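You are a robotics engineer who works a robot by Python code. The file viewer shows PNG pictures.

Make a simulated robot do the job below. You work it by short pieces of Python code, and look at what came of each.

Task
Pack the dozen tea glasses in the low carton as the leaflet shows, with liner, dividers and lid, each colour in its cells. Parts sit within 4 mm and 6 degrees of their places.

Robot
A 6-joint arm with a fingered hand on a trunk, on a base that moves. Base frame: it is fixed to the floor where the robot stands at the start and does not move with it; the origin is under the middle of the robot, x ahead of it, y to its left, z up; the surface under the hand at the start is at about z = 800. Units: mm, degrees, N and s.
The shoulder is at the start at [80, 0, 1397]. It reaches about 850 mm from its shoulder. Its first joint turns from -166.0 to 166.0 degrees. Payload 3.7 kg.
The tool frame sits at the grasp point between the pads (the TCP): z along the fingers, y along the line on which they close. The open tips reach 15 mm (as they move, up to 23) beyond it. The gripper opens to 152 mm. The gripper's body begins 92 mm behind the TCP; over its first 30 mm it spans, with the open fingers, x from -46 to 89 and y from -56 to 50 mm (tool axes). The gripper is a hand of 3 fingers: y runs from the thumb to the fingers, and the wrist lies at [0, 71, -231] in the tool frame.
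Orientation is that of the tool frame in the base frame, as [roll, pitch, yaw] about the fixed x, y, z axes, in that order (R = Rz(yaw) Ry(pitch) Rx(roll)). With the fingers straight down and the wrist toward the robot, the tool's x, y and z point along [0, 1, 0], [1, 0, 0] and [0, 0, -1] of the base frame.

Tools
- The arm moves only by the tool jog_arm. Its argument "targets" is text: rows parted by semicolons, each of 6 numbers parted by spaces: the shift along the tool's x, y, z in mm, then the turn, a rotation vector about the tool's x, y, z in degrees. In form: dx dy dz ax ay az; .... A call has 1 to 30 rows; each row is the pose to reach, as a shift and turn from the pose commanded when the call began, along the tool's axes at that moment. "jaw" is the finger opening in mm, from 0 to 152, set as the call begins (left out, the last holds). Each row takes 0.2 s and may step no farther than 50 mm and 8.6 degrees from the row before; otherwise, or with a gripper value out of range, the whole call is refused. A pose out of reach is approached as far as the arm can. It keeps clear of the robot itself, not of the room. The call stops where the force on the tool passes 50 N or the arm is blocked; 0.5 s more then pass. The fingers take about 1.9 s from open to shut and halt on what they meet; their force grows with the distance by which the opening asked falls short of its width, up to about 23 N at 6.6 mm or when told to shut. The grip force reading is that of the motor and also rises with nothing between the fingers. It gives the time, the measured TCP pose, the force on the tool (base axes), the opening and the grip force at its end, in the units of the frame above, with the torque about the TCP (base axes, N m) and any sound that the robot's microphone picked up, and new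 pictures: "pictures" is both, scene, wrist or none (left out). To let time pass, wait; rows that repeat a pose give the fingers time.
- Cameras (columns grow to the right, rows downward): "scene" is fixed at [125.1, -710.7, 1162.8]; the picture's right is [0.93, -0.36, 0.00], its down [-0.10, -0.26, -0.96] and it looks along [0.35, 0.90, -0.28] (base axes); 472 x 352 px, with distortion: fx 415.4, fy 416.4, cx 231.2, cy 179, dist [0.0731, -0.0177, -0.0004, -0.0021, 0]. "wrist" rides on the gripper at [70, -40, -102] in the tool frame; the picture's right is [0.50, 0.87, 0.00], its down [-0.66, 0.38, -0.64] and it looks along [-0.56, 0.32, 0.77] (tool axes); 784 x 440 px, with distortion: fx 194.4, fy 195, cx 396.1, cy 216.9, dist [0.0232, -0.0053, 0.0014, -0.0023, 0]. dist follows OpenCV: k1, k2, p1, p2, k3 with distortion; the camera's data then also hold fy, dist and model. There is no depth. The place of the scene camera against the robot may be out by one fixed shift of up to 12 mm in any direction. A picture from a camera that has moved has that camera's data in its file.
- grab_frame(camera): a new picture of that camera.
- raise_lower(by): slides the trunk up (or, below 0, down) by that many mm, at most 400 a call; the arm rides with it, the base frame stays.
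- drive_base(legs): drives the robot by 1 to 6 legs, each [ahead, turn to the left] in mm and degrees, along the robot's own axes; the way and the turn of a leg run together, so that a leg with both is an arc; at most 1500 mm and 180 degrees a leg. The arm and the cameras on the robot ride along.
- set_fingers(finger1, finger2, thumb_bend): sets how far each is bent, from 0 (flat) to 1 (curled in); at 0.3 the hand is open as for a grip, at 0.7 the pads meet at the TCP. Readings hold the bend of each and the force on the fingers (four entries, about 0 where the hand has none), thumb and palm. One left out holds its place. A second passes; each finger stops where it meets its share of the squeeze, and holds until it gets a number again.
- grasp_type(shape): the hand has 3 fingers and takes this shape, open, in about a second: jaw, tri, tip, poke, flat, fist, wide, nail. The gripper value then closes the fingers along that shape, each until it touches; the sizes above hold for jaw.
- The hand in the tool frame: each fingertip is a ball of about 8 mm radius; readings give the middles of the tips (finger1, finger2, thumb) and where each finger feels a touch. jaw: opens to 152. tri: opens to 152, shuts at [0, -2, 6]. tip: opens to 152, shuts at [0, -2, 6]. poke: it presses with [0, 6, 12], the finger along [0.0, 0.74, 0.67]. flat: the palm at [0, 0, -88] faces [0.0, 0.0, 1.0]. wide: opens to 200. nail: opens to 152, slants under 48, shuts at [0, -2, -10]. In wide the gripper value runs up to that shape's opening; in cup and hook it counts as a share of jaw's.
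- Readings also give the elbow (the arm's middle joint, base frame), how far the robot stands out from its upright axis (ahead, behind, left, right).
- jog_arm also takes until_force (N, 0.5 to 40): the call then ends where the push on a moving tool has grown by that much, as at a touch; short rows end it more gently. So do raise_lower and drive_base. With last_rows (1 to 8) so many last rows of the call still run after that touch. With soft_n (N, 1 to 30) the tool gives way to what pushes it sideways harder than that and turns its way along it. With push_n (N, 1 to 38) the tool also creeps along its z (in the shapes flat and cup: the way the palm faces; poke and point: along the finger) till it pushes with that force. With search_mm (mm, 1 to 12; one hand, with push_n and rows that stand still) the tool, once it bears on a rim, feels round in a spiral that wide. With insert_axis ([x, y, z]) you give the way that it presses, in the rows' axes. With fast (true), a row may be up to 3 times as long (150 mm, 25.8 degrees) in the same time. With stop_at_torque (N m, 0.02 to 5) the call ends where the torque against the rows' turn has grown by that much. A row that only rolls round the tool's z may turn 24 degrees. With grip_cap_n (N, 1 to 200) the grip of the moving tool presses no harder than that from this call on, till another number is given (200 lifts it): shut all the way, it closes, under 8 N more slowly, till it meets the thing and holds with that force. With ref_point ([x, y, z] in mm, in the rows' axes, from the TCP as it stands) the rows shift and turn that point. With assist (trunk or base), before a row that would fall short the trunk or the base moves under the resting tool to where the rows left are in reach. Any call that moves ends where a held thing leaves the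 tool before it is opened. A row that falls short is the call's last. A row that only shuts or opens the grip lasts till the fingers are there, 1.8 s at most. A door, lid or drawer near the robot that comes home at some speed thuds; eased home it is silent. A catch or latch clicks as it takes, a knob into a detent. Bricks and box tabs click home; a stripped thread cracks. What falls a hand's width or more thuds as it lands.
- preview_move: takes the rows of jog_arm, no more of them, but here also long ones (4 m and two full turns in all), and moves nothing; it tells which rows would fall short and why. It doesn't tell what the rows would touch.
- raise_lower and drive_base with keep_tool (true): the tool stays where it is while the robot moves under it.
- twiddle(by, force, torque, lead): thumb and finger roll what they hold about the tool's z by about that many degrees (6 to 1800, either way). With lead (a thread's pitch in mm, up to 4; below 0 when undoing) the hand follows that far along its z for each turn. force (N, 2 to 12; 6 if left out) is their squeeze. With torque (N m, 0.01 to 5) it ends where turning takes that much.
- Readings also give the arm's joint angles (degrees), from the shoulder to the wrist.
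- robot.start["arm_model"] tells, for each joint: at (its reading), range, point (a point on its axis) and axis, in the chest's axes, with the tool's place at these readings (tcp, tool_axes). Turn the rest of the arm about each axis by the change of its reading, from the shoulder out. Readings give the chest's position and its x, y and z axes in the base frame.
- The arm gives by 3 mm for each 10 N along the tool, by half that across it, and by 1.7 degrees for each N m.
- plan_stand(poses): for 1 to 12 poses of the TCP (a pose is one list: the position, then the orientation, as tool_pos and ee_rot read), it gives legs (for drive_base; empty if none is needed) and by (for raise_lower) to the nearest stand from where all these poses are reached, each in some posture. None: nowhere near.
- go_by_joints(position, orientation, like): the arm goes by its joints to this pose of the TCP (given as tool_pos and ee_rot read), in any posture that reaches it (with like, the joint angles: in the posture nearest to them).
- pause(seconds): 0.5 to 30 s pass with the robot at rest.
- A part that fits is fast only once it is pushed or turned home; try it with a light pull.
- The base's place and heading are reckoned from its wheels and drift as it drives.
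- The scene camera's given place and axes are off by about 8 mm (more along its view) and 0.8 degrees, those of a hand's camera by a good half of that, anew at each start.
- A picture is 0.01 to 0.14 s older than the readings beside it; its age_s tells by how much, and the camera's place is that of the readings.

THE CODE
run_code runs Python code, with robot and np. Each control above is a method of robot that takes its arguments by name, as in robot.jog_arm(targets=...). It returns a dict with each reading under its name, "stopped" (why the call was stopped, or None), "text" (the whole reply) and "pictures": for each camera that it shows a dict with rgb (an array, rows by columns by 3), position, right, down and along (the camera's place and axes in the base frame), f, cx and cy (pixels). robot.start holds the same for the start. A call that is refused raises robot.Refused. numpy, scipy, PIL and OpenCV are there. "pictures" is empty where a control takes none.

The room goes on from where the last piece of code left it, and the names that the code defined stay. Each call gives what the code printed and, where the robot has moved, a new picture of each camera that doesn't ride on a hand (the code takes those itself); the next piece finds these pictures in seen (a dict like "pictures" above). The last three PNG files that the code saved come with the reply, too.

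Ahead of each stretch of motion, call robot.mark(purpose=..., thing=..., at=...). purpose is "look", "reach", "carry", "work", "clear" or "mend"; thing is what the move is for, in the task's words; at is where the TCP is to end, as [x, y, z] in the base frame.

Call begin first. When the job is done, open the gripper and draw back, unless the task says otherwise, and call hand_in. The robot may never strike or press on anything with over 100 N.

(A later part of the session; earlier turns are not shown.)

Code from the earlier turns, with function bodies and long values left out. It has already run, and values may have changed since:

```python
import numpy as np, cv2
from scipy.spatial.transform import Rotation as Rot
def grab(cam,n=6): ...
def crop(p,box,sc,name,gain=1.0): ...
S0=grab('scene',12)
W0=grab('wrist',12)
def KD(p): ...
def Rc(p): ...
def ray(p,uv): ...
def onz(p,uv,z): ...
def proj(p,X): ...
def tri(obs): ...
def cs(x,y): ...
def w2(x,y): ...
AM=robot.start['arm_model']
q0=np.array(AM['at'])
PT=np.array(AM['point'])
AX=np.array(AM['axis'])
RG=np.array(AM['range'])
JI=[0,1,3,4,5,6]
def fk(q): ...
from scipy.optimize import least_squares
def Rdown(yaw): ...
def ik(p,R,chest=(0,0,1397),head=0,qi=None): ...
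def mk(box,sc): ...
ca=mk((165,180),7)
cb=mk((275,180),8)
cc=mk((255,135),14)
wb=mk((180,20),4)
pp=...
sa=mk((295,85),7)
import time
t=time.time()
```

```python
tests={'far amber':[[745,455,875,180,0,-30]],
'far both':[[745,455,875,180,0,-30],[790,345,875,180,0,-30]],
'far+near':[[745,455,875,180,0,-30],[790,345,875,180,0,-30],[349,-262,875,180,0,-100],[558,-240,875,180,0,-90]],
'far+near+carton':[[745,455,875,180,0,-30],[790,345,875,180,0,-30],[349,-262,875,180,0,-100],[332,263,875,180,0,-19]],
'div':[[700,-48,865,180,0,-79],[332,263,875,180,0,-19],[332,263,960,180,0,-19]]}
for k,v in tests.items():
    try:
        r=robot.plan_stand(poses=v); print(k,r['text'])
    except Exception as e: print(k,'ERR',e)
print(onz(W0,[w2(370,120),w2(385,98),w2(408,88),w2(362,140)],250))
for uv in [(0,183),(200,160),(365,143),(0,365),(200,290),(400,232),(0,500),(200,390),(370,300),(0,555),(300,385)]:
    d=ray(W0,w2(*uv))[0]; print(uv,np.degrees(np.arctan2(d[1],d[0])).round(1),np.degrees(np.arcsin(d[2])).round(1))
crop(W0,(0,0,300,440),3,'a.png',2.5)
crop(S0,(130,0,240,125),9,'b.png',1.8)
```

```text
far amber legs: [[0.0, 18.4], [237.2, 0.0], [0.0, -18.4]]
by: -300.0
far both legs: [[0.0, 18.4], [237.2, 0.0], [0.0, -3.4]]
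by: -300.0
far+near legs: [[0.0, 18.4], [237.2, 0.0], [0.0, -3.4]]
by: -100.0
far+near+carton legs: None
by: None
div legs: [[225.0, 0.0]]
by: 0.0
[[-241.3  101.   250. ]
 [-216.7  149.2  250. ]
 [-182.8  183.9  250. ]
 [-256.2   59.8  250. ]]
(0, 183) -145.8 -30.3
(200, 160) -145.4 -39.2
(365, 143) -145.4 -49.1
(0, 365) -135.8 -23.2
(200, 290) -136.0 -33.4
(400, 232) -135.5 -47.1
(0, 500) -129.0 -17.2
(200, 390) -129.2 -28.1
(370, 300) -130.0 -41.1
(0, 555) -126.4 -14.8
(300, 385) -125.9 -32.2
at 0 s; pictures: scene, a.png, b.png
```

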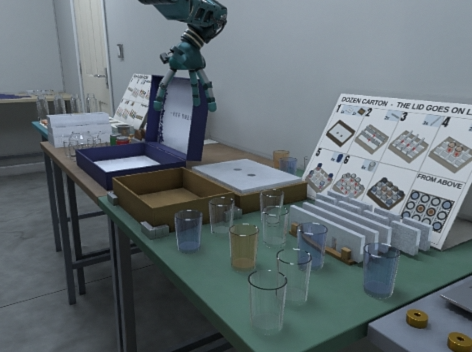

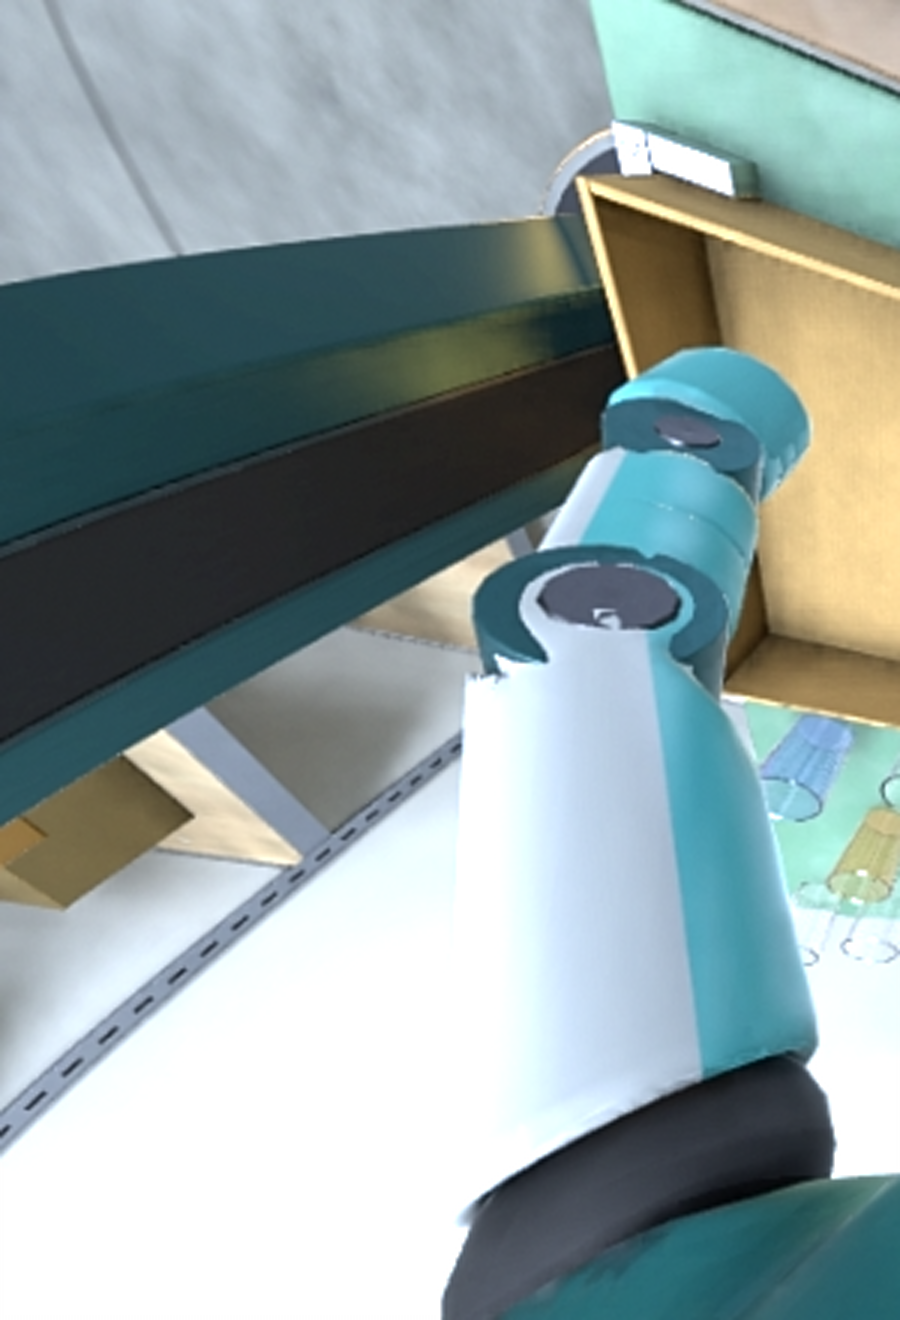

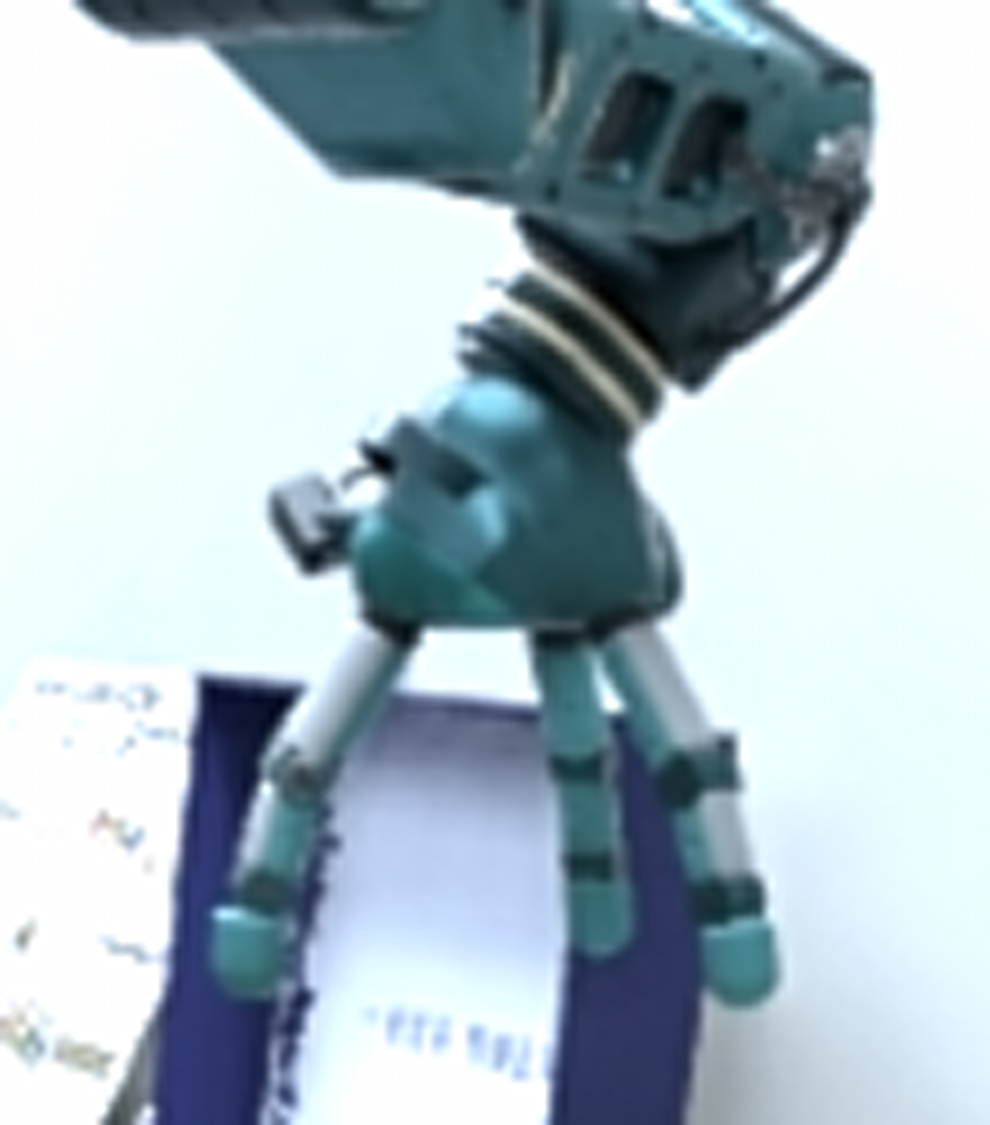

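```python
def unit(v): v=np.array(v,float); return v/np.linalg.norm(v)
def rv(a,th):
    a=unit(a); K=np.array([[0,-a[2],a[1]],[a[2],0,-a[0]],[-a[1],a[0],0]]); return np.eye(3)+np.sin(th)*K+(1-np.cos(th))*K@K
_,R0,_=fk(q0); SH=PT[1].copy(); WC=PT[5].copy()
WT=R0.T@(WC-np.array(AM['tcp']))
az0=np.arctan2(WC[1]-SH[1],WC[0]-SH[0])
e0=PT[3]-SH; f0=WC-PT[3]; h0=np.array([np.cos(az0),np.sin(az0),0])
L1=np.hypot(e0@h0,e0[2]); L2=np.hypot(f0@h0,f0[2]); a10=np.arctan2(e0[2],e0@h0); a20=np.arctan2(f0[2],f0@h0)
A5,A6,A7=unit(AX[4]),unit(AX[5]),unit(AX[6])
def sang(a,u,v):
    u=u-a*(a@u); v=v-a*(a@v); return np.arctan2(a@np.cross(u,v),u@v)
def wrap(x): return (x+180)%360-180
def aik(p,R,sh,head):
    # sh: shoulder xyz in base frame; returns q, margin dict
    Rz=rv([0,0,1],np.radians(head)); W=Rz.T@(np.array(p)+R@WT-np.array(sh)); Rl=Rz.T@R
    az=np.arctan2(W[1],W[0]); rho=np.hypot(W[0],W[1]); d=np.hypot(rho,W[2])
    if d>L1+L2-0.5: return None,{'reach':L1+L2-d}
    al=np.arccos(np.clip((L1**2+d*d-L2**2)/(2*L1*d),-1,1)); be=np.pi-np.arccos(np.clip((L1**2+L2**2-d*d)/(2*L1*L2),-1,1))
    a1=np.arctan2(W[2],rho)-al; a2=a1+be
    q=q0.copy(); q[0]+=-np.degrees(az-az0); q[1]+=np.degrees(a1-a10); q[3]+=np.degrees((a2-a1)-(a20-a10))
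    R3=rv([0,0,1],az-az0)@rv(AX[1],a2-a20)
    G=R3.T@Rl@R0.T; t=G@A7
    c0=np.arccos(A5@A7); c=np.arccos(np.clip(A5@t,-1,1))
    d6=-(c-c0); m=rv(A6,d6)@A7; d5=sang(A5,m,t)
    G2=(rv(A5,d5)@rv(A6,d6)).T@G; d7=sang(A7,A6,G2@A6)
    q[4]=wrap(q[4]+np.degrees(d5)); q[5]+=np.degrees(d6); q[6]=wrap(q[6]+np.degrees(d7)); q[0]=wrap(q[0])
    el=np.array([np.cos(az),np.sin(az)])*L1*np.cos(a1)
    col=np.hypot(max(el[0]+120,0),max(abs(el[1])-75,0))
    return q,{'reach':L1+L2-d,'q6':q[5]+115,'q7':172-abs(q[6]),'col':col,'q4':min(q[3]-2,147-q[3]),'rho':rho}
q,m=aik([421.2,426.9,1038.8],Rdown(90),[80,0,1397],0); print(q,m,WT,L1,L2)
q,m=aik([550,300,870],Rdown(-19),[80,0,1397],0); print(q,m,fk(q)[:2])
TA=11.3
def uv2(u,v,z): c,s=np.cos(np.radians(TA)),np.sin(np.radians(TA)); return np.array([u*c-v*s,u*s+v*c,z])
def ok(m): return 'q6' in m and m['reach']>6 and m['q6']>2 and m['q7']>3 and m['col']>70 and m['q4']>2
def zr(u,v,z,yaw,S,head):
    hs=[h for h in range(1100,1481,10) if ok(aik(uv2(u,v,z),Rdown(yaw),uv2(S[0],S[1],h),head)[1])]
    return (hs[0],hs[-1]) if hs else None
jobs=[('liner',604,204,865,-19),('liner up',604,204,910,-19),('cart up',376,195,910,-19),('cart',376,195,825,-19),
('L far',678,-180,865,-19),('L far up',678,-180,945,-19),('Lc near up',343,195,945,-19),('Lc near',343,195,870,-19),
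('S',538,-180,865,-79),('S3',611,-180,865,-79),('S up',538,-180,945,-79),('Sc r up',376,130,945,11),('Sc r',376,130,870,11),('Sc l up',376,260,945,11)]
for S,head in [((78,-15),0),((130,0),11),((160,0),11),((160,0),0),((180,0),0),((200,-20),0),((160,30),0)]:
    print(S,head,[(j[0],zr(*j[1:],S,head)) for j in jobs])
```

```text
None {'reach': np.float64(0.3107456426131421)} [   0.    70.7 -230.6] 343.0446002308377 264.09986320998973
[-27.5  40.1   0.   44.9  31.5 -57.9 126. ] {'reach': np.float64(22.31522296276694), 'q6': np.float64(57.10725339798661), 'q7': np.float64(46.00112752612807), 'col': np.float64(340.75480178481223), 'q4': np.float64(42.93162726397659), 'rho': np.float64(504.15085973561537)} (array([ 549.9,  299.8, -526.9]), array([[ 0.9, -0.3, -0. ],
       [-0.3, -0.9,  0. ],
       [-0. ,  0. , -1. ]]))
(78, -15) 0 [('liner', (1100, 1400)), ('liner up', (1100, 1450)), ('cart up', (1250, 1480)), ('cart', (1160, 1480)), ('L far', None), ('L far up', None), ('Lc near up', (1290, 1480)), ('Lc near', (1220, 1480)), ('S', (1100, 1480)), ('S3', (1100, 1440)), ('S up', (1180, 1480)), ('Sc r up', (1360, 1480)), ('Sc r', (1290, 1480)), ('Sc l up', (1290, 1480))]
(130, 0) 11 [('liner', (1100, 1480)), ('liner up', (1120, 1480)), ('cart up', (1260, 1480)), ('cart', (1180, 1480)), ('L far', (1100, 1290)), ('L far up', (1150, 1370)), ('Lc near up', (1310, 1480)), ('Lc near', (1240, 1480)), ('S', (1150, 1480)), ('S3', (1100, 1480)), ('S up', (1230, 1480)), ('Sc r up', (1380, 1480)), ('Sc r', (1300, 1480)), ('Sc l up', (1310, 1480))]
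(160, 0) 11 [('liner', (1120, 1480)), ('liner up', (1160, 1480)), ('cart up', (1280, 1480)), ('cart', (1190, 1480)), ('L far', (1150, 1360)), ('L far up', (1230, 1440)), ('Lc near up', (1350, 1480)), ('Lc near', (1270, 1480)), ('S', (1170, 1480)), ('S3', (1110, 1480)), ('S up', (1250, 1480)), ('Sc r up', (1370, 1480)), ('Sc r', (1300, 1480)), ('Sc l up', (1310, 1480))]
(160, 0) 0 [('liner', (1120, 1480)), ('liner up', (1160, 1480)), ('cart up', (1280, 1480)), ('cart', (1190, 1480)), ('L far', (1150, 1360)), ('L far up', (1230, 1440)), ('Lc near up', (1350, 1480)), ('Lc near', (1270, 1480)), ('S', (1170, 1480)), ('S3', (1110, 1480)), ('S up', (1250, 1480)), ('Sc r up', (1370, 1480)), ('Sc r', (1300, 1480)), ('Sc l up', (1310, 1480))]
(180, 0) 0 [('liner', (1140, 1480)), ('liner up', (1180, 1480)), ('cart up', (1300, 1480)), ('cart', (1210, 1480)), ('L far', (1180, 1390)), ('L far up', (1260, 1470)), ('Lc near up', (1400, 1480)), ('Lc near', (1330, 1480)), ('S', (1180, 1480)), ('S3', (1130, 1480)), ('S up', (1260, 1480)), ('Sc r up', (1370, 1470)), ('Sc r', (1290, 1480)), ('Sc l up', (1310, 1480))]
(200, -20) 0 [('liner', (1140, 1480)), ('liner up', (1190, 1480)), ('cart up', (1400, 1480)), ('cart', (1310, 1480)), ('L far', (1210, 1430)), ('L far up', (1290, 1480)), ('Lc near up', None), ('Lc near', None), ('S', (1200, 1480)), ('S3', (1150, 1480)), ('S up', (1280, 1480)), ('Sc r up', (1350, 1440)), ('Sc r', (1280, 1360)), ('Sc l up', (1300, 1480))]
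(160, 30) 0 [('liner', (1130, 1480)), ('liner up', (1180, 1480)), ('cart up', (1300, 1480)), ('cart', (1220, 1480)), ('L far', (1140, 1330)), ('L far up', (1220, 1410)), ('Lc near up', (1370, 1430)), ('Lc near', (1290, 1350)), ('S', (1160, 1480)), ('S3', (1100, 1480)), ('S up', (1240, 1480)), ('Sc r up', (1390, 1480)), ('Sc r', (1320, 1480)), ('Sc l up', (1320, 1480))]
at 0 s; pictures: none, as the robot has not moved
```

```python
def yr(u,v,zs,S,h,head):
    ys=[y for y in range(-180,181,5) if all(ok(aik(uv2(u,v,z),Rdown(y),uv2(S[0],S[1],h),head)[1]) and aik(uv2(u,v,z),Rdown(y),uv2(S[0],S[1],h),head)[0][6]>0 for z in zs)]
    return (ys[0],ys[-1]) if ys else None
GL={'blue1':(311,-38),'clear1':(403,-7),'clear2':(531,-17),'clear3':(465,-114),'amber':(359,-160),'blue2':(467,-220),'clear4':(368,-286),'clear5':(293,-324),'blue3':(502,-342),'fa':(818,304),'fb':(771,216),'fc':(841,188)}
for S,head,h in [((160,0),0,1480),((160,0),0,1420),((160,-15),0,1480),((140,-25),0,1480),((250,-20),0,1200),((250,10),0,1200),((250,10),0,1400)]:
    print(S,head,h)
    print('  ',[(k,yr(*v,(875,965),S,h,head)) for k,v in GL.items()])
    for u in (311,376,441): print('   u',u,[yr(u,v,(885,965),S,h,head) for v in (97,162,228,293)])
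```

```text
(160, 0) 0 1480
   [('blue1', None), ('clear1', (-20, 0)), ('clear2', (-70, 15)), ('clear3', (-90, -10)), ('amber', (-85, -35)), ('blue2', (-105, -20)), ('clear4', (-120, -40)), ('clear5', (-135, -55)), ('blue3', (-115, -50)), ('fa', None), ('fb', None), ('fc', None)]
   u 311 [None, (30, 50), (-10, 65), (-5, 75)]
   u 376 [(10, 30), (-30, 45), (-20, 55), (-15, 70)]
   u 441 [(-50, 25), (-40, 40), (-30, 55), (-20, 70)]
(160, 0) 0 1420
   [('blue1', None), ('clear1', (-20, -15)), ('clear2', (-70, -5)), ('clear3', (-85, -25)), ('amber', (-85, -50)), ('blue2', (-100, -35)), ('clear4', (-120, -55)), ('clear5', (-135, -70)), ('blue3', (-110, -20)), ('fa', None), ('fb', None), ('fc', None)]
   u 311 [None, (30, 35), (-10, 45), (-5, 55)]
   u 376 [(5, 10), (-30, 25), (-20, 40), (-10, 50)]
   u 441 [(-45, 10), (-35, 25), (-25, 40), (-20, 50)]
(160, -15) 0 1480
   [('blue1', None), ('clear1', (-20, 5)), ('clear2', (-70, 15)), ('clear3', (-85, -10)), ('amber', (-70, -30)), ('blue2', (-100, -20)), ('clear4', (-120, -40)), ('clear5', (-135, -55)), ('blue3', (-110, -40)), ('fa', None), ('fb', None), ('fc', None)]
   u 311 [None, (20, 55), (-10, 65), (-5, 75)]
   u 376 [(5, 30), (-30, 45), (-20, 60), (-10, 70)]
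   u 441 [(-45, 30), (-35, 45), (-25, 55), (-20, 70)]
(140, -25) 0 1480
   [('blue1', None), ('clear1', (-35, 10)), ('clear2', (-65, 20)), ('clear3', (-85, -5)), ('amber', (-75, -25)), ('blue2', (-100, -15)), ('clear4', (-115, -35)), ('clear5', (-130, -50)), ('blue3', (-110, -45)), ('fa', None), ('fb', None), ('fc', None)]
   u 311 [(35, 40), (-20, 50), (-10, 65), (-5, 75)]
   u 376 [(-20, 35), (-30, 45), (-20, 60), (-15, 75)]
   u 441 [(-45, 35), (-35, 45), (-25, 60), (-20, 75)]
(250, -20) 0 1200
   [('blue1', None), ('clear1', None), ('clear2', None), ('clear3', None), ('amber', None), ('blue2', None), ('clear4', None), ('clear5', None), ('blue3', None), ('fa', (-35, -20)), ('fb', (-40, 25)), ('fc', (-45, 0))]
   u 311 [None, None, None, None]
   u 376 [None, None, None, None]
   u 441 [None, None, None, None]
(250, 10) 0 1200
   [('blue1', None), ('clear1', None), ('clear2', None), ('clear3', None), ('amber', None), ('blue2', None), ('clear4', None), ('clear5', None), ('blue3', None), ('fa', (-40, -5)), ('fb', (-40, 15)), ('fc', (-45, 5))]
   u 311 [None, None, None, None]
   u 376 [None, None, None, None]
   u 441 [None, None, None, None]
(250, 10) 0 1400
   [('blue1', None), ('clear1', None), ('clear2', (-70, -20)), ('clear3', (-65, -50)), ('amber', (-90, -80)), ('blue2', (-110, -60)), ('clear4', (-135, -80)), ('clear5', (-150, -95)), ('blue3', (-120, -50)), ('fa', None), ('fb', (-45, -5)), ('fc', None)]
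   u 311 [None, None, (15, 55), (10, 65)]
   u 376 [None, None, (-5, 40), (0, 55)]
   u 441 [None, (5, 20), (-15, 35), (-10, 45)]
at 0 s; pictures: none, as the robot has not moved
```

```python
ST=dict(robot.start)
def Rof(e): return Rot.from_euler('xyz',e,degrees=True).as_matrix()
CMD=[np.array(ST['tool_pos'],float),Rof(ST['ee_rot'])]
def rowsfor(poses,base=None):
    p0,R0_=base or CMD
    out=[]
    for p,R in poses:
        d=R0_.T@(np.array(p)-p0); r=Rot.from_matrix(R0_.T@R).as_rotvec(degrees=True)
        out.append(' '.join('%.2f'%x for x in np.r_[d,r]))
    return '; '.join(out)
def prev(poses):
    return robot.preview_move(targets=rowsfor(poses))['text']
for r,az,yaw,dz in [(180,0,-15,-520),(200,0,-15,-520),(220,0,-15,-520),(180,0,-15,-600),(180,-25,-40,-520),(180,30,15,-520),(200,30,15,-520),(240,30,-45,-480),(240,0,-60,-520),(200,0,-60,-520)]:
    p=np.array([80+r*np.cos(np.radians(az)),r*np.sin(np.radians(az)),1397+dz])
    q,m=aik(p,Rdown(yaw),[80,0,1397],0)
    print(r,az,yaw,dz,{k:round(float(v)) for k,v in m.items()}, prev([([450,300,880],Rdown(45)),([430,100,880],Rdown(-20)),(p,Rdown(yaw))]))
```

```text
180 0 -15 -520 {'reach': 269, 'q6': 7, 'q7': 77, 'col': 42, 'q4': 20, 'rho': 176} would fall short: row 1 (row 1: joint 5 at its end (1 is at the shoulder); short by 194.0 mm and 43.0 degrees; another posture of the arm reaches the last pose; with assist the robot looks for a place from which the rows are in reach)
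fingertips at the last pose, as now bent (base frame): [[320.0, -60.0, 870.0], [179.0, -22.0, 870.0], [282.0, 81.0, 870.0]]
200 0 -15 -520 {'reach': 259, 'q6': 8, 'q7': 74, 'col': 59, 'q4': 22, 'rho': 194} would fall short: row 1 (row 1: joint 5 at its end (1 is at the shoulder); short by 194.0 mm and 43.0 degrees; another posture of the arm reaches the last pose; with assist the robot looks for a place from which the rows are in reach)
fingertips at the last pose, as now bent (base frame): [[340.0, -60.0, 870.0], [199.0, -22.0, 870.0], [302.0, 81.0, 870.0]]
220 0 -15 -520 {'reach': 248, 'q6': 8, 'q7': 72, 'col': 76, 'q4': 25, 'rho': 213} would fall short: row 1 (row 1: joint 5 at its end (1 is at the shoulder); short by 194.0 mm and 43.0 degrees; another posture of the arm reaches the last pose; with assist the robot looks for a place from which the rows are in reach)
fingertips at the last pose, as now bent (base frame): [[360.0, -60.0, 870.0], [219.0, -22.0, 870.0], [322.0, 81.0, 870.0]]
180 0 -15 -600 {'reach': 198, 'q6': 20, 'q7': 88, 'col': 41, 'q4': 37, 'rho': 176} would fall short: row 1 (row 1: joint 5 at its end (1 is at the shoulder); short by 194.0 mm and 43.0 degrees; another posture of the arm reaches the last pose; with assist the robot looks for a place from which the rows are in reach)
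fingertips at the last pose, as now bent (base frame): [[320.0, -60.0, 790.0], [179.0, -22.0, 790.0], [282.0, 81.0, 790.0]]
180 -25 -40 -520 {'reach': 269, 'q6': 7, 'q7': 77, 'col': 63, 'q4': 20, 'rho': 176} would fall short: row 1 (row 1: joint 5 at its end (1 is at the shoulder); short by 194.0 mm and 43.0 degrees; another posture of the arm reaches the last pose; with assist the robot looks for a place from which the rows are in reach)
fingertips at the last pose, as now bent (base frame): [[272.0, -156.0, 870.0], [161.0, -62.0, 870.0], [298.0, -12.0, 870.0]]
180 30 15 -520 {'reach': 269, 'q6': 7, 'q7': 77, 'col': 36, 'q4': 20, 'rho': 176} would fall short: row 1 (row 1: joint 5 at its end (1 is at the shoulder); short by 194.0 mm and 43.0 degrees; another posture of the arm reaches the last pose; with assist the robot looks for a place from which the rows are in reach)
fingertips at the last pose, as now bent (base frame): [[318.0, 68.0, 870.0], [177.0, 30.0, 870.0], [215.0, 171.0, 870.0]]
200 30 15 -520 {'reach': 259, 'q6': 8, 'q7': 74, 'col': 55, 'q4': 22, 'rho': 194} would fall short: row 1 (row 1: joint 5 at its end (1 is at the shoulder); short by 194.0 mm and 43.0 degrees; another posture of the arm reaches the last pose; with assist the robot looks for a place from which the rows are in reach)
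fingertips at the last pose, as now bent (base frame): [[335.0, 78.0, 870.0], [194.0, 40.0, 870.0], [232.0, 181.0, 870.0]]
240 30 -45 -480 {'reach': 304, 'q6': 36, 'q7': 11, 'col': 49, 'q4': 12, 'rho': 173} would fall short: row 1 (row 1: joint 5 at its end (1 is at the shoulder); short by 194.0 mm and 43.0 degrees; another posture of the arm reaches the last pose; with assist the robot looks for a place from which the rows are in reach)
fingertips at the last pose, as now bent (base frame): [[310.0, 38.0, 910.0], [207.0, 141.0, 910.0], [348.0, 179.0, 910.0]]
240 0 -60 -520 {'reach': 265, 'q6': 38, 'q7': 32, 'col': 43, 'q4': 21, 'rho': 182} would fall short: row 1 (row 1: joint 5 at its end (1 is at the shoulder); short by 194.0 mm and 43.0 degrees; another posture of the arm reaches the last pose; with assist the robot looks for a place from which the rows are in reach)
fingertips at the last pose, as now bent (base frame): [[321.0, -85.0, 870.0], [248.0, 42.0, 870.0], [393.0, 41.0, 870.0]]
200 0 -60 -520 {'reach': 284, 'q6': 40, 'q7': 36, 'col': 5, 'q4': 16, 'rho': 143} would fall short: row 1, 3 (row 1: joint 5 at its end (1 is at the shoulder); short by 194.0 mm and 43.0 degrees; no clear posture reaches the last pose from here; it does with the base -100.0 mm ahead and 0.0 to the left; it does with the tool turned by [-7.0, 13.0, 0.0] degrees about the base axes; with assist the robot looks for a place from which the rows are in reach)
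fingertips at the last pose, as now bent (base frame): [[281.0, -85.0, 870.0], [208.0, 42.0, 870.0], [353.0, 41.0, 870.0]]
at 0 s; pictures: scene
```

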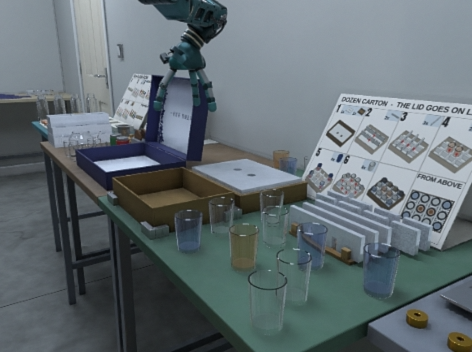

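```python
pre=[([430,400,1030],Rdown(50)),([440,340,980],Rdown(0)),([450,150,900],Rdown(-30))]
for r,az,yaw,dz in [(170,0,-15,-520),(160,0,-15,-520),(150,0,-15,-520),(140,0,-15,-520),(120,0,-15,-520),(150,0,0,-600),(130,0,0,-600),(150,-25,-40,-520),(130,-25,-40,-520),(160,45,30,-520),(140,45,30,-520),(200,45,-30,-480),(220,45,-30,-480),(160,70,55,-520),(120,70,55,-520),(220,70,-5,-480),(190,70,-5,-480)]:
    p=np.array([80+r*np.cos(np.radians(az)),r*np.sin(np.radians(az)),1397+dz])
    q,m=aik(p,Rdown(yaw),[80,0,1397],0)
    mid=np.array([80+300*np.cos(np.radians(az)),300*np.sin(np.radians(az)),1397+dz])
    print(r,az,yaw,dz,{k:round(float(v)) for k,v in m.items()}, prev(pre+[(mid,Rdown(yaw)),(p,Rdown(yaw))]).split('\n')[0][:150])
```

```text
170 0 -15 -520 {'reach': 273, 'q6': 7, 'q7': 78, 'col': 34, 'q4': 19, 'rho': 166} would fall short: row 1, 5 (row 1: joint 5 at its end (1 is at the shoulder); short by 28.0 mm and 36.0 degrees; no clear posture reaches the last pos
160 0 -15 -520 {'reach': 278, 'q6': 6, 'q7': 80, 'col': 26, 'q4': 18, 'rho': 157} would fall short: row 1, 5 (row 1: joint 5 at its end (1 is at the shoulder); short by 28.0 mm and 36.0 degrees; no clear posture reaches the last pos
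150 0 -15 -520 {'reach': 282, 'q6': 6, 'q7': 81, 'col': 19, 'q4': 17, 'rho': 148} would fall short: row 1, 5 (row 1: joint 5 at its end (1 is at the shoulder); short by 28.0 mm and 36.0 degrees; no clear posture reaches the last pos
140 0 -15 -520 {'reach': 286, 'q6': 5, 'q7': 83, 'col': 13, 'q4': 16, 'rho': 140} would fall short: row 1, 5 (row 1: joint 5 at its end (1 is at the shoulder); short by 28.0 mm and 36.0 degrees; no clear posture reaches the last pos
120 0 -15 -520 {'reach': 293, 'q6': 3, 'q7': 88, 'col': 5, 'q4': 14, 'rho': 123} would fall short: row 1, 5 (row 1: joint 5 at its end (1 is at the shoulder); short by 28.0 mm and 36.0 degrees; no clear posture reaches the last pos
150 0 0 -600 {'reach': 202, 'q6': 10, 'q7': 103, 'col': 34, 'q4': 36, 'rho': 166} would fall short: row 1, 5 (row 1: joint 5 at its end (1 is at the shoulder); short by 28.0 mm and 36.0 degrees; the last pose is in reach with the tr
130 0 0 -600 {'reach': 209, 'q6': 9, 'q7': 106, 'col': 21, 'q4': 34, 'rho': 148} would fall short: row 1, 5 (row 1: joint 5 at its end (1 is at the shoulder); short by 28.0 mm and 36.0 degrees; the last pose is in reach with the tr
150 -25 -40 -520 {'reach': 282, 'q6': 6, 'q7': 81, 'col': 53, 'q4': 17, 'rho': 148} would fall short: row 1 (row 1: joint 5 at its end (1 is at the shoulder); short by 28.0 mm and 36.0 degrees; another posture of the arm reaches the l
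130 -25 -40 -520 {'reach': 289, 'q6': 4, 'q7': 86, 'col': 59, 'q4': 15, 'rho': 131} would fall short: row 1 (row 1: joint 5 at its end (1 is at the shoulder); short by 28.0 mm and 36.0 degrees; another posture of the arm reaches the l
160 45 30 -520 {'reach': 278, 'q6': 6, 'q7': 80, 'col': 22, 'q4': 18, 'rho': 157} would fall short: row 1, 5 (row 1: joint 5 at its end (1 is at the shoulder); short by 28.0 mm and 36.0 degrees; no clear posture reaches the last pos
140 45 30 -520 {'reach': 286, 'q6': 5, 'q7': 83, 'col': 2, 'q4': 16, 'rho': 140} would fall short: row 1, 5 (row 1: joint 5 at its end (1 is at the shoulder); short by 28.0 mm and 36.0 degrees; no clear posture reaches the last pos
200 45 -30 -480 {'reach': 325, 'q6': 39, 'q7': 14, 'col': 23, 'q4': 7, 'rho': 133} would fall short: row 1, 5 (row 1: joint 5 at its end (1 is at the shoulder); short by 28.0 mm and 36.0 degrees; no clear posture reaches the last pos
220 45 -30 -480 {'reach': 315, 'q6': 37, 'q7': 12, 'col': 42, 'q4': 9, 'rho': 153} would fall short: row 1 (row 1: joint 5 at its end (1 is at the shoulder); short by 28.0 mm and 36.0 degrees; another posture of the arm reaches the l
160 70 55 -520 {'reach': 278, 'q6': 6, 'q7': 80, 'col': 45, 'q4': 18, 'rho': 157} would fall short: row 1 (row 1: joint 5 at its end (1 is at the shoulder); short by 28.0 mm and 36.0 degrees; another posture of the arm reaches the l
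120 70 55 -520 {'reach': 293, 'q6': 3, 'q7': 88, 'col': 10, 'q4': 14, 'rho': 123} would fall short: row 1, 5 (row 1: joint 5 at its end (1 is at the shoulder); short by 28.0 mm and 36.0 degrees; no clear posture reaches the last pos
220 70 -5 -480 {'reach': 315, 'q6': 37, 'q7': 12, 'col': 76, 'q4': 9, 'rho': 153} would fall short: row 1 (row 1: joint 5 at its end (1 is at the shoulder); short by 28.0 mm and 36.0 degrees; another posture of the arm reaches the l
190 70 -5 -480 {'reach': 329, 'q6': 40, 'q7': 14, 'col': 70, 'q4': 6, 'rho': 123} would fall short: row 1 (row 1: joint 5 at its end (1 is at the shoulder); short by 28.0 mm and 36.0 degrees; another posture of the arm reaches the l
at 0 s; pictures: scene
```

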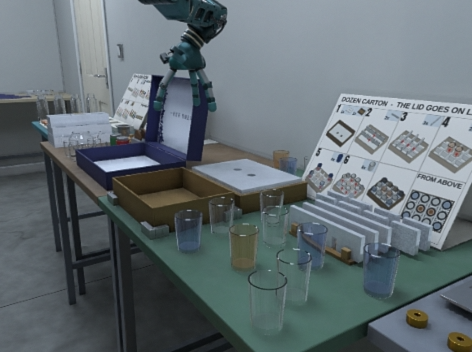

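```python
def ok(m): return 'q6' in m and m['reach']>6 and m['q6']>2 and m['q7']>3 and m['col']>42 and m['q4']>2
def zr(u,v,zs,yaw,S,head):
    hs=[]
    for h in range(1100,1481,20):
        good=True
        for z in zs:
            q,m=aik(uv2(u,v,z),Rdown(yaw),uv2(S[0],S[1],h),head)
            if not ok(m) or q[6]<0: good=False;break
        if good: hs.append(h)
    return (hs[0],hs[-1]) if hs else None
jobs=[('liner',604,204,(865,910),-19),('cart',376,195,(825,910),-19),
('Lfar',678,-180,(865,),-19),('Lnear',644,-180,(865,),-19),('Lc near',343,195,(870,945),-19),
('S',538,-180,(865,945),-79),('S3',611,-180,(865,945),-79),('Sc r',376,130,(870,945),11),
('blue1',311,-38,(875,960),-22),('c311,97',311,97,(880,960),15),('c311,228',311,228,(880,960),-19),('c376,97',376,97,(880,960),-49),('c441,162',441,162,(880,960),41)]
for S,head in [((125,25),20),((140,25),20),((140,25),10),((140,35),15),((150,35),20),((130,15),15),((130,15),25),((120,15),15)]:
    print(S,head,[(j[0],zr(*j[1:],S,head)) for j in jobs])
```

```text
(125, 25) 20 [('liner', (1140, 1480)), ('cart', (1280, 1480)), ('Lfar', (1100, 1240)), ('Lnear', (1140, 1320)), ('Lc near', (1340, 1480)), ('S', (1220, 1480)), ('S3', (1120, 1460)), ('Sc r', (1400, 1480)), ('blue1', (1460, 1480)), ('c311,97', (1440, 1480)), ('c311,228', (1380, 1480)), ('c376,97', (1380, 1480)), ('c441,162', None)]
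(140, 25) 20 [('liner', (1160, 1480)), ('cart', (1280, 1480)), ('Lfar', (1100, 1280)), ('Lnear', (1180, 1360)), ('Lc near', (1360, 1480)), ('S', (1240, 1480)), ('S3', (1160, 1480)), ('Sc r', (1400, 1480)), ('blue1', (1460, 1480)), ('c311,97', None), ('c311,228', (1420, 1480)), ('c376,97', (1380, 1380)), ('c441,162', None)]
(140, 25) 10 [('liner', (1160, 1480)), ('cart', (1280, 1480)), ('Lfar', (1100, 1280)), ('Lnear', (1180, 1360)), ('Lc near', (1360, 1480)), ('S', (1240, 1480)), ('S3', (1160, 1480)), ('Sc r', (1400, 1480)), ('blue1', (1460, 1480)), ('c311,97', None), ('c311,228', (1420, 1480)), ('c376,97', (1380, 1380)), ('c441,162', None)]
(140, 35) 15 [('liner', (1160, 1480)), ('cart', (1280, 1480)), ('Lfar', (1100, 1260)), ('Lnear', (1160, 1340)), ('Lc near', (1360, 1480)), ('S', (1240, 1480)), ('S3', (1140, 1480)), ('Sc r', (1400, 1480)), ('blue1', (1480, 1480)), ('c311,97', None), ('c311,228', (1380, 1480)), ('c376,97', None), ('c441,162', None)]
(150, 35) 20 [('liner', (1180, 1480)), ('cart', (1300, 1480)), ('Lfar', (1120, 1300)), ('Lnear', (1180, 1360)), ('Lc near', (1360, 1480)), ('S', (1240, 1480)), ('S3', (1160, 1480)), ('Sc r', (1400, 1480)), ('blue1', (1480, 1480)), ('c311,97', None), ('c311,228', (1420, 1480)), ('c376,97', None), ('c441,162', None)]
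(130, 15) 15 [('liner', (1140, 1480)), ('cart', (1280, 1480)), ('Lfar', (1100, 1260)), ('Lnear', (1160, 1340)), ('Lc near', (1340, 1480)), ('S', (1240, 1480)), ('S3', (1140, 1480)), ('Sc r', (1400, 1480)), ('blue1', (1460, 1480)), ('c311,97', (1460, 1480)), ('c311,228', (1420, 1480)), ('c376,97', (1380, 1480)), ('c441,162', (1480, 1480))]
(130, 15) 25 [('liner', (1140, 1480)), ('cart', (1280, 1480)), ('Lfar', (1100, 1260)), ('Lnear', (1160, 1340)), ('Lc near', (1340, 1480)), ('S', (1240, 1480)), ('S3', (1140, 1480)), ('Sc r', (1400, 1480)), ('blue1', (1460, 1480)), ('c311,97', (1440, 1480)), ('c311,228', (1420, 1480)), ('c376,97', (1380, 1480)), ('c441,162', (1480, 1480))]
(120, 15) 15 [('liner', (1120, 1460)), ('cart', (1280, 1480)), ('Lfar', (1100, 1240)), ('Lnear', (1140, 1320)), ('Lc near', (1320, 1480)), ('S', (1220, 1480)), ('S3', (1120, 1460)), ('Sc r', (1400, 1480)), ('blue1', (1440, 1480)), ('c311,97', (1440, 1480)), ('c311,228', (1380, 1480)), ('c376,97', (1380, 1480)), ('c441,162', (1480, 1480))]
at 0 s; pictures: none, as the robot has not moved
```

```python
from scipy.spatial.transform import Slerp
VIEWS={}
W0['tp']=np.array(ST['tool_pos']); W0['tR']=Rof(ST['ee_rot']); VIEWS['w0']=W0
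def shoulder():
    c=np.array(ST['chest position']); ax=np.array(ST['chest axes']); return c+80*ax[0], np.degrees(np.arctan2(ax[0][1],ax[0][0]))
def upd(r,sync=False):
    global ST
    for k,v in r.items():
        if k!='pictures': ST[k]=v
    if sync or r.get('stopped'):
        CMD[0]=np.array(ST['tool_pos'],float); CMD[1]=Rof(ST['ee_rot'])
def show(extra=()):
    print('t',ST['time'],'pos',ST['tool_pos'],'rot',ST['ee_rot'],'F',ST['force'],'T',ST['wrist_torque'],'w',ST['width'],'gf',ST['gripper_force'],'stop',ST['stopped'])
    print('   bend',ST['bend'],'ff',ST['finger forces'],'tips',ST['fingertips'],'chest',ST['chest position'])
    for l in ST['text'].split('\n'):
        if not l.startswith(('time','tool_pos','ee_rot','force:','wrist_torque','width','gripper_force','shape','bend','finger forces','fingertips:','joint angles','elbow','trunk travel','robot x','stands out','chest')): print('   >',l)
def snap(name,n=4):
    p=grab('wrist',n); p['tp']=np.array(ST['tool_pos'],float); p['tR']=Rof(ST['ee_rot']); p['tips']=np.array(ST['fingertips']); VIEWS[name]=p; return p
def path(wps,step=40,astep=7.5,rnd=0,ease=True,start=None):
    """wps: list of (p,R). Dense path with rounded corners, sampled into rows."""
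    P=[np.array((start or CMD)[0],float)]+[np.array(w[0],float) for w in wps]
    Rs=[(start or CMD)[1]]+[w[1] for w in wps]
    n=len(P); ang=[np.degrees(Rot.from_matrix(Rs[i].T@Rs[i+1]).magnitude()) for i in range(n-1)]
    L=[max(np.linalg.norm(P[i+1]-P[i]),ang[i]*step/astep,1e-3) for i in range(n-1)]
    s=np.r_[0,np.cumsum(L)]; sl=Slerp(s,Rot.from_matrix(np.array(Rs)))
    ss=np.linspace(0,s[-1],600); D=np.array([np.interp(ss,s,[p[k] for p in P]) for k in range(3)]).T
    for i in range(1,n-1):
        r_=rnd[i-1] if hasattr(rnd,'__len__') else rnd
        r_=min(r_,L[i-1]*.5,L[i]*.5)
        if r_<=0: continue
        a=P[i]+(P[i-1]-P[i])*r_/L[i-1]; b=P[i]+(P[i+1]-P[i])*r_/L[i]
        m=(ss>s[i]-r_)&(ss<s[i]+r_); t=((ss[m]-s[i]+r_)/(2*r_))[:,None]
        D[m]=(1-t)**2*a+2*t*(1-t)*P[i]+t*t*b
    T=s[-1]/step
    if ease and T>1:
        N=int(np.ceil(T+1.5)); w=np.ones(N); w[0]=.5; w[-1]=.3
        if N>3: w[-2]=.7
    else:
        N=max(1,int(np.ceil(T-1e-6))); w=np.ones(N)
    c=np.cumsum(w)/w.sum()*s[-1]; c[-1]=s[-1]
    return [(np.array([np.interp(x,ss,D[:,k]) for k in range(3)]),sl(min(x,s[-1])).as_matrix()) for x in c]
def chk(poses):
    sh,hd=shoulder(); worst={}
    for p,R in poses:
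        q,m=aik(p,R,sh,hd)
        for k,v in m.items(): worst[k]=min(worst.get(k,1e9),round(float(v),1))
    return worst
def run(poses,quiet=False,force=False,**kw):
    t=robot.preview_move(targets=rowsfor(poses[:30]))['text']
    if 'fall short' in t and not t.startswith('no row') and not force and 'would fall short: row' in t:
        raise RuntimeError(t+str(chk(poses)))
    while poses:
        part,poses=poses[:30],poses[30:]
        r=robot.jog_arm(targets=rowsfor(part),**kw)
        CMD[0],CMD[1]=np.array(part[-1][0],float),part[-1][1]
        upd(r)
        if r['stopped']: break
    if not quiet: show()
    return r
qa=np.array(ST['joint angles']); qb,m=aik([545,320,1000],Rdown(-19),[80,0,1397],0); print(qb,m)
ps=[]
for t in np.linspace(0,1,9):
    p,R,_=fk(qa+(qb-qa)*t); p=p+np.array([0,0,1397.]); print(round(t,2),p,Rot.from_matrix(R).as_euler('xyz',degrees=True))
for yaw,p in [(75,[440,410,1035]),(60,[465,392,1030]),(45,[485,375,1025]),(30,[505,358,1018]),(10,[525,340,1010])]:
    print(yaw,aik(p,Rdown(yaw),[80,0,1397],0)[1])
```

```text
[-29.8  41.7   0.   70.1  25.4 -80.6 141.7] {'reach': np.float64(71.29110782948555), 'q6': np.float64(34.41450692839126), 'q7': np.float64(30.301073674939744), 'col': np.float64(343.64744867104577), 'q4': np.float64(68.10637891314425), 'rho': np.float64(509.35989808184775)}
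0.0 [ 421.8  425.7 1038.7] [-180.   -0.   90.]
0.12 [ 452.8  411.7 1026.9] [175.2   2.   76.9]
0.25 [ 478.5  395.8 1017.8] [171.3   2.4  63.2]
0.38 [ 498.8  379.2 1010.7] [168.7   1.6  49.3]
0.5 [ 514.2  363.1 1005. ] [167.8   0.2  35.3]
0.62 [ 525.5  348.6 1000.8] [168.7  -1.3  21.3]
0.75 [533.7 336.4 998.2] [171.2  -2.2   7.5]
0.88 [539.8 326.8 997.7] [175.1  -1.9  -6.1]
1.0 [ 544.9  319.8 1000.1] [180.   0. -19.]
75 {'reach': np.float64(12.005360418645182), 'q6': np.float64(-1.6230482978437095), 'q7': np.float64(102.96392067728272), 'col': np.float64(379.61215575770393), 'q4': np.float64(34.517302664681964), 'rho': np.float64(580.4504577481723)}
60 {'reach': np.float64(19.790901383414962), 'q6': np.float64(2.923407701467127), 'q7': np.float64(91.41980915431668), 'col': np.float64(378.8588786668247), 'q4': np.float64(41.08896621744624), 'rho': np.float64(571.2944233191374)}
45 {'reach': np.float64(30.343707147507303), 'q6': np.float64(8.06141238242472), 'q7': np.float64(79.82398381718218), 'col': np.float64(374.4982050788472), 'q4': np.float64(48.19746192539553), 'rho': np.float64(559.1986704334705)}
30 {'reach': np.float64(39.63267583124093), 'q6': np.float64(14.313137092731907), 'q7': np.float64(69.25608973539312), 'col': np.float64(369.80874406679607), 'q4': np.float64(53.49976541890377), 'rho': np.float64(547.7636083657287)}
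10 {'reach': np.float64(53.33514426365298), 'q6': np.float64(22.928436115247393), 'q7': np.float64(54.322495529552384), 'col': np.float64(360.1205592150904), 'q4': np.float64(60.32505415405291), 'rho': np.float64(531.2641437754862)}
at 0 s; pictures: none, as the robot has not moved
```

```python
def jp(t):
    p,R,_=fk(qa+(qb-qa)*t); return (p+np.array([0,0,1397.]),R)
robot.mark(purpose='reach',thing='liner',at=[554,316,868])
print(robot.preview_move(targets=rowsfor(path([jp(t) for t in (.125,.25,.375,.5)])))['text'])
run(path([jp(t) for t in (.125,.25,.375,.5)]))
p=snap('w1'); crop(p,(0,0,784,440),2,'a.png',1.2)
run(path([jp(t) for t in (.625,.75,.875)]+[([545,320,1000],Rdown(-19))]),jaw=65)
p=snap('w2'); crop(p,(0,0,784,440),2,'b.png',1.2)
```

```text
every row is in reach
fingertips at the last pose, as now bent (base frame): [[599.0, 370.0, 1007.0], [479.0, 286.0, 1008.0], [468.0, 428.0, 981.0]]
t 2.5 pos [515.0, 362.0, 1003.6] rot [167.7, 0.0, 35.5] F [-0.3, 0.3, 0.1] T [-0.01, -0.01, -0.03] w 152.1 gf 0.0 stop None
   bend [0.3, 0.3, 0.3] ff [0.0, 0.0, 0.0, 0.0, 0.0, 0.0] tips [[73.4, 41.8, 5.9], [-73.3, 42.1, 5.3], [-0.6, -84.2, 5.7]] chest [-0.2, -0.4, 1397.3]
   > joints allow a turn about the tool's z of: [70.0, -10.0]
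t 4.8 pos [545.0, 319.9, 999.1] rot [-179.9, -0.3, -18.8] F [0.1, 0.4, 0.0] T [0.0, 0.01, 0.04] w 64.6 gf 0.0 stop None
   bend [0.53, 0.53, 0.53] ff [0.1, 0.0, 0.0, 0.1, 0.1, 0.0] tips [[35.4, 20.2, 5.9], [-35.3, 20.2, 6.4], [0.8, -41.8, 6.5]] chest [-0.3, -0.7, 1397.3]
   > joints allow a turn about the tool's z of: [30.0, -60.0]
at 5 s; pictures: scene, a.png, b.png
```

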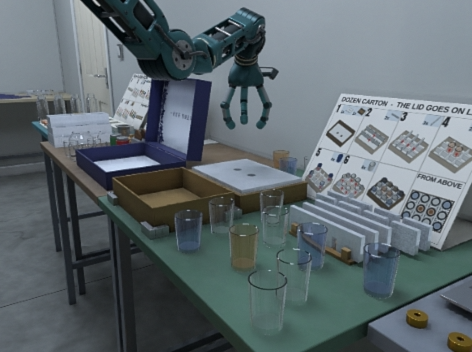

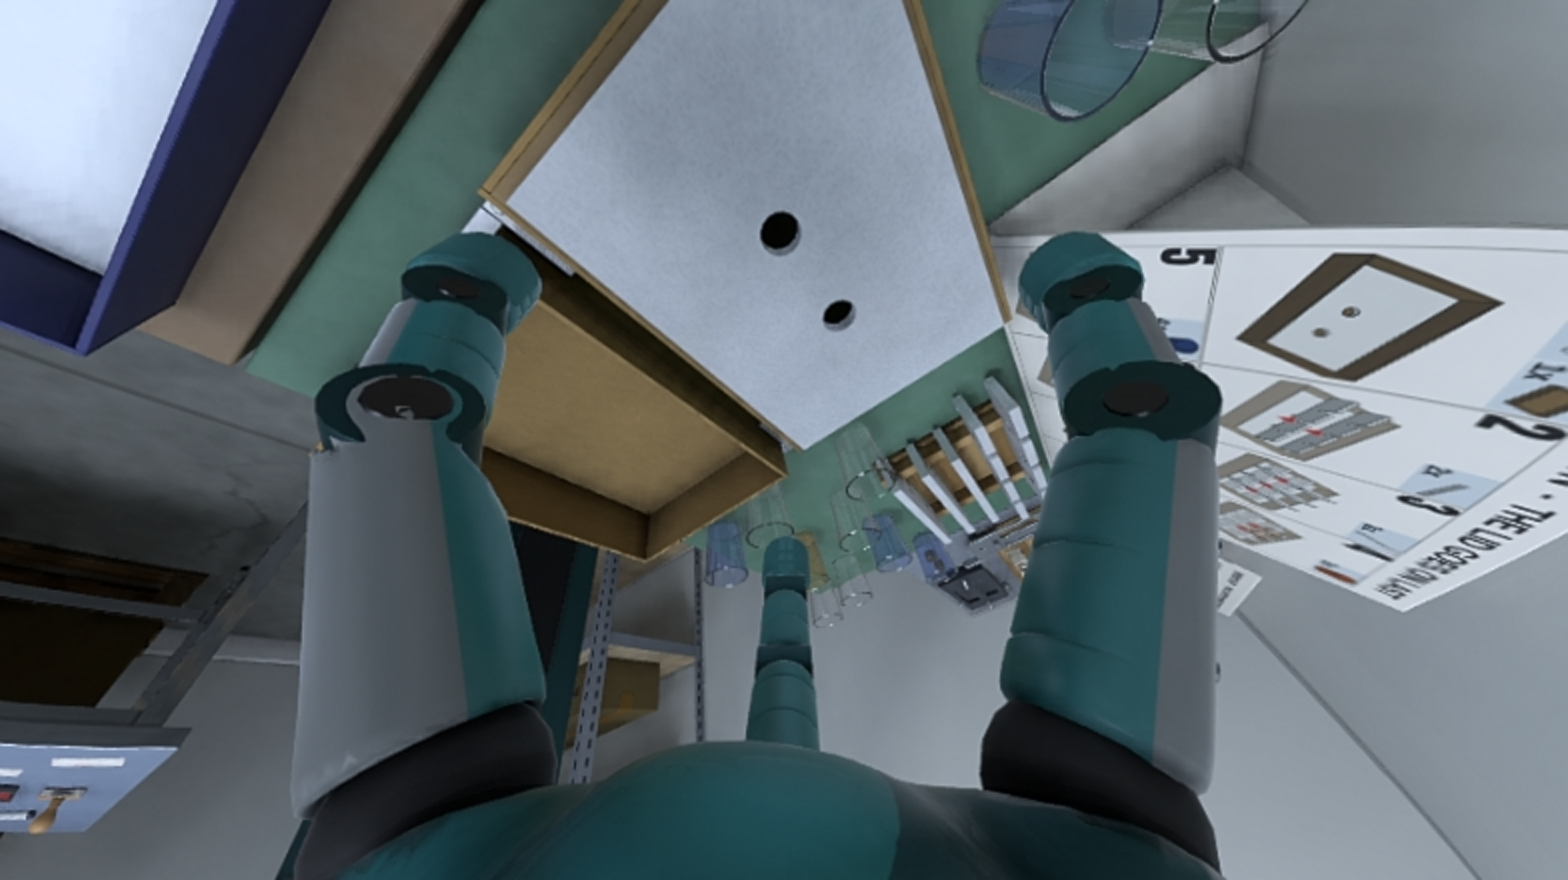

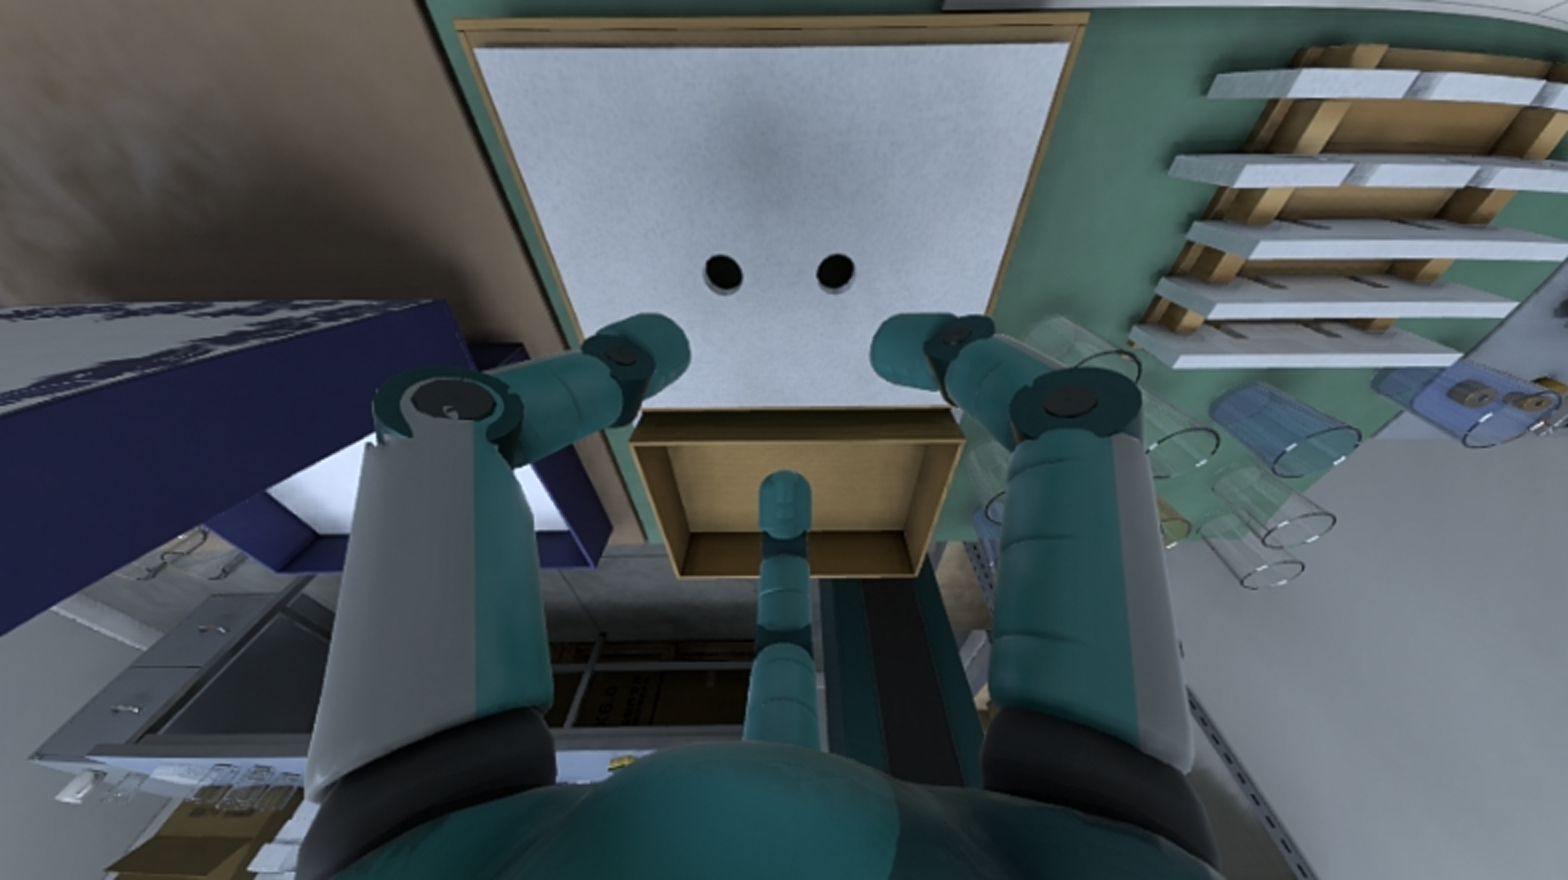

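```python
from scipy.ndimage import map_coordinates, gaussian_filter1d
S2=grab('scene',8)
CAL={'w':np.zeros(6),'s':np.zeros(6)}
def cam(p,c=None):
    key='s' if p['f']>300 else 'w'
    if c is None: c=CAL[key]
    R=Rc(p); U,_,Vt=np.linalg.svd(R); R=U@Vt
    R2=Rot.from_rotvec(np.radians(c[:3])).as_matrix()@R
    q=dict(p); q['position']=np.array(p['position'])+R.T@c[3:6]; q['right'],q['down'],q['along']=R2
    return q
W1,W2=VIEWS['w1'],VIEWS['w2']
obs=[('cNL',W0,wb(50,157)),('cFL',W0,wb(778,412)),('cFR',W0,wb(657,922)),('lNL',W0,wb(876,421)),('lFL',W0,wb(1345,590)),('lNR',W0,wb(718,912)),('h1',W0,wb(1012,720)),('h2',W0,wb(952,829)),
('lNL',W1,w2(506,203)),('lNR',W1,w2(803,449)),('lFR',W1,w2(1004,323)),('h1',W1,w2(781,233)),('h2',W1,w2(839,315)),('cFR',W1,w2(787,476)),('cNR',W1,w2(647,561)),
('lFL',W2,w2(474,48)),('lFR',W2,w2(1069,42)),('h1',W2,w2(723,275)),('h2',W2,w2(835,274)),('cFL',W2,w2(629,442)),('cFR',W2,w2(966,441)),('cNL',W2,w2(678,578)),('cNR',W2,w2(917,578)),
('cNL',S0,cs(90,151)),('cFL',S0,cs(374,108)),('cFR',S0,cs(578,210)),('cNR',S0,cs(248,273)),('h1',S0,cs(590,118)),('h2',S0,cs(645,140)),('lNL',S0,cs(408,108)),('lFL',S0,cs(628,75)),('lNR',S0,cs(606,204)),('lFR',S0,cs(850,155))]
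names=sorted({o[0] for o in obs})
X0=np.array([tri([(o[1],o[2]) for o in obs if o[0]==n])[0] for n in names])
def f(x):
    X=x[12:].reshape(-1,3); r=[]
    for n,p,uv in obs:
        r+=list((proj(cam(p,x[6:12] if p is S0 else x[:6]),X[names.index(n)])[0]-uv)/0.5)
    r+=list(x[:3]/0.5)+list(x[3:6]/4)+list(x[6:9]/0.8)+list(x[9:12]/10)
    return r
r=least_squares(f,np.r_[np.zeros(12),X0.ravel()])
np.set_printoptions(precision=2)
print(r.x[:6],r.x[6:12],np.sqrt(np.mean(r.fun**2)))
for n,X in zip(names,r.x[12:].reshape(-1,3)): print(n,X)
for o,e in zip(obs,r.fun[:2*len(obs)].reshape(-1,2)*.5):
    if np.abs(e).max()>.6: print(o[0],e)
CAL['w']=r.x[:6].copy(); CAL['s']=r.x[6:12].copy()
crop(S2,(205,50,290,140),12,'a.png',1.8)
```

```text
[-0.11  0.11  0.1   3.63 -1.4   3.76] [-0.02  0.59 -0.18 -5.19  0.61  8.02] 0.5380940722463047
cFL [395.79 420.54 862.41]
cFR [449.97 156.54 860.4 ]
cNL [200.12 379.16 862.99]
cNR [253.05 115.71 862.08]
h1 [538.44 358.39 856.21]
h2 [552.17 292.08 856.11]
lFL [612.88 471.64 856.71]
lFR [666.71 216.65 853.4 ]
lNL [424.99 432.57 857.29]
lNR [476.78 176.85 854.79]
lFL [ 0.76 -0.03]
at 5 s; pictures: a.png
```

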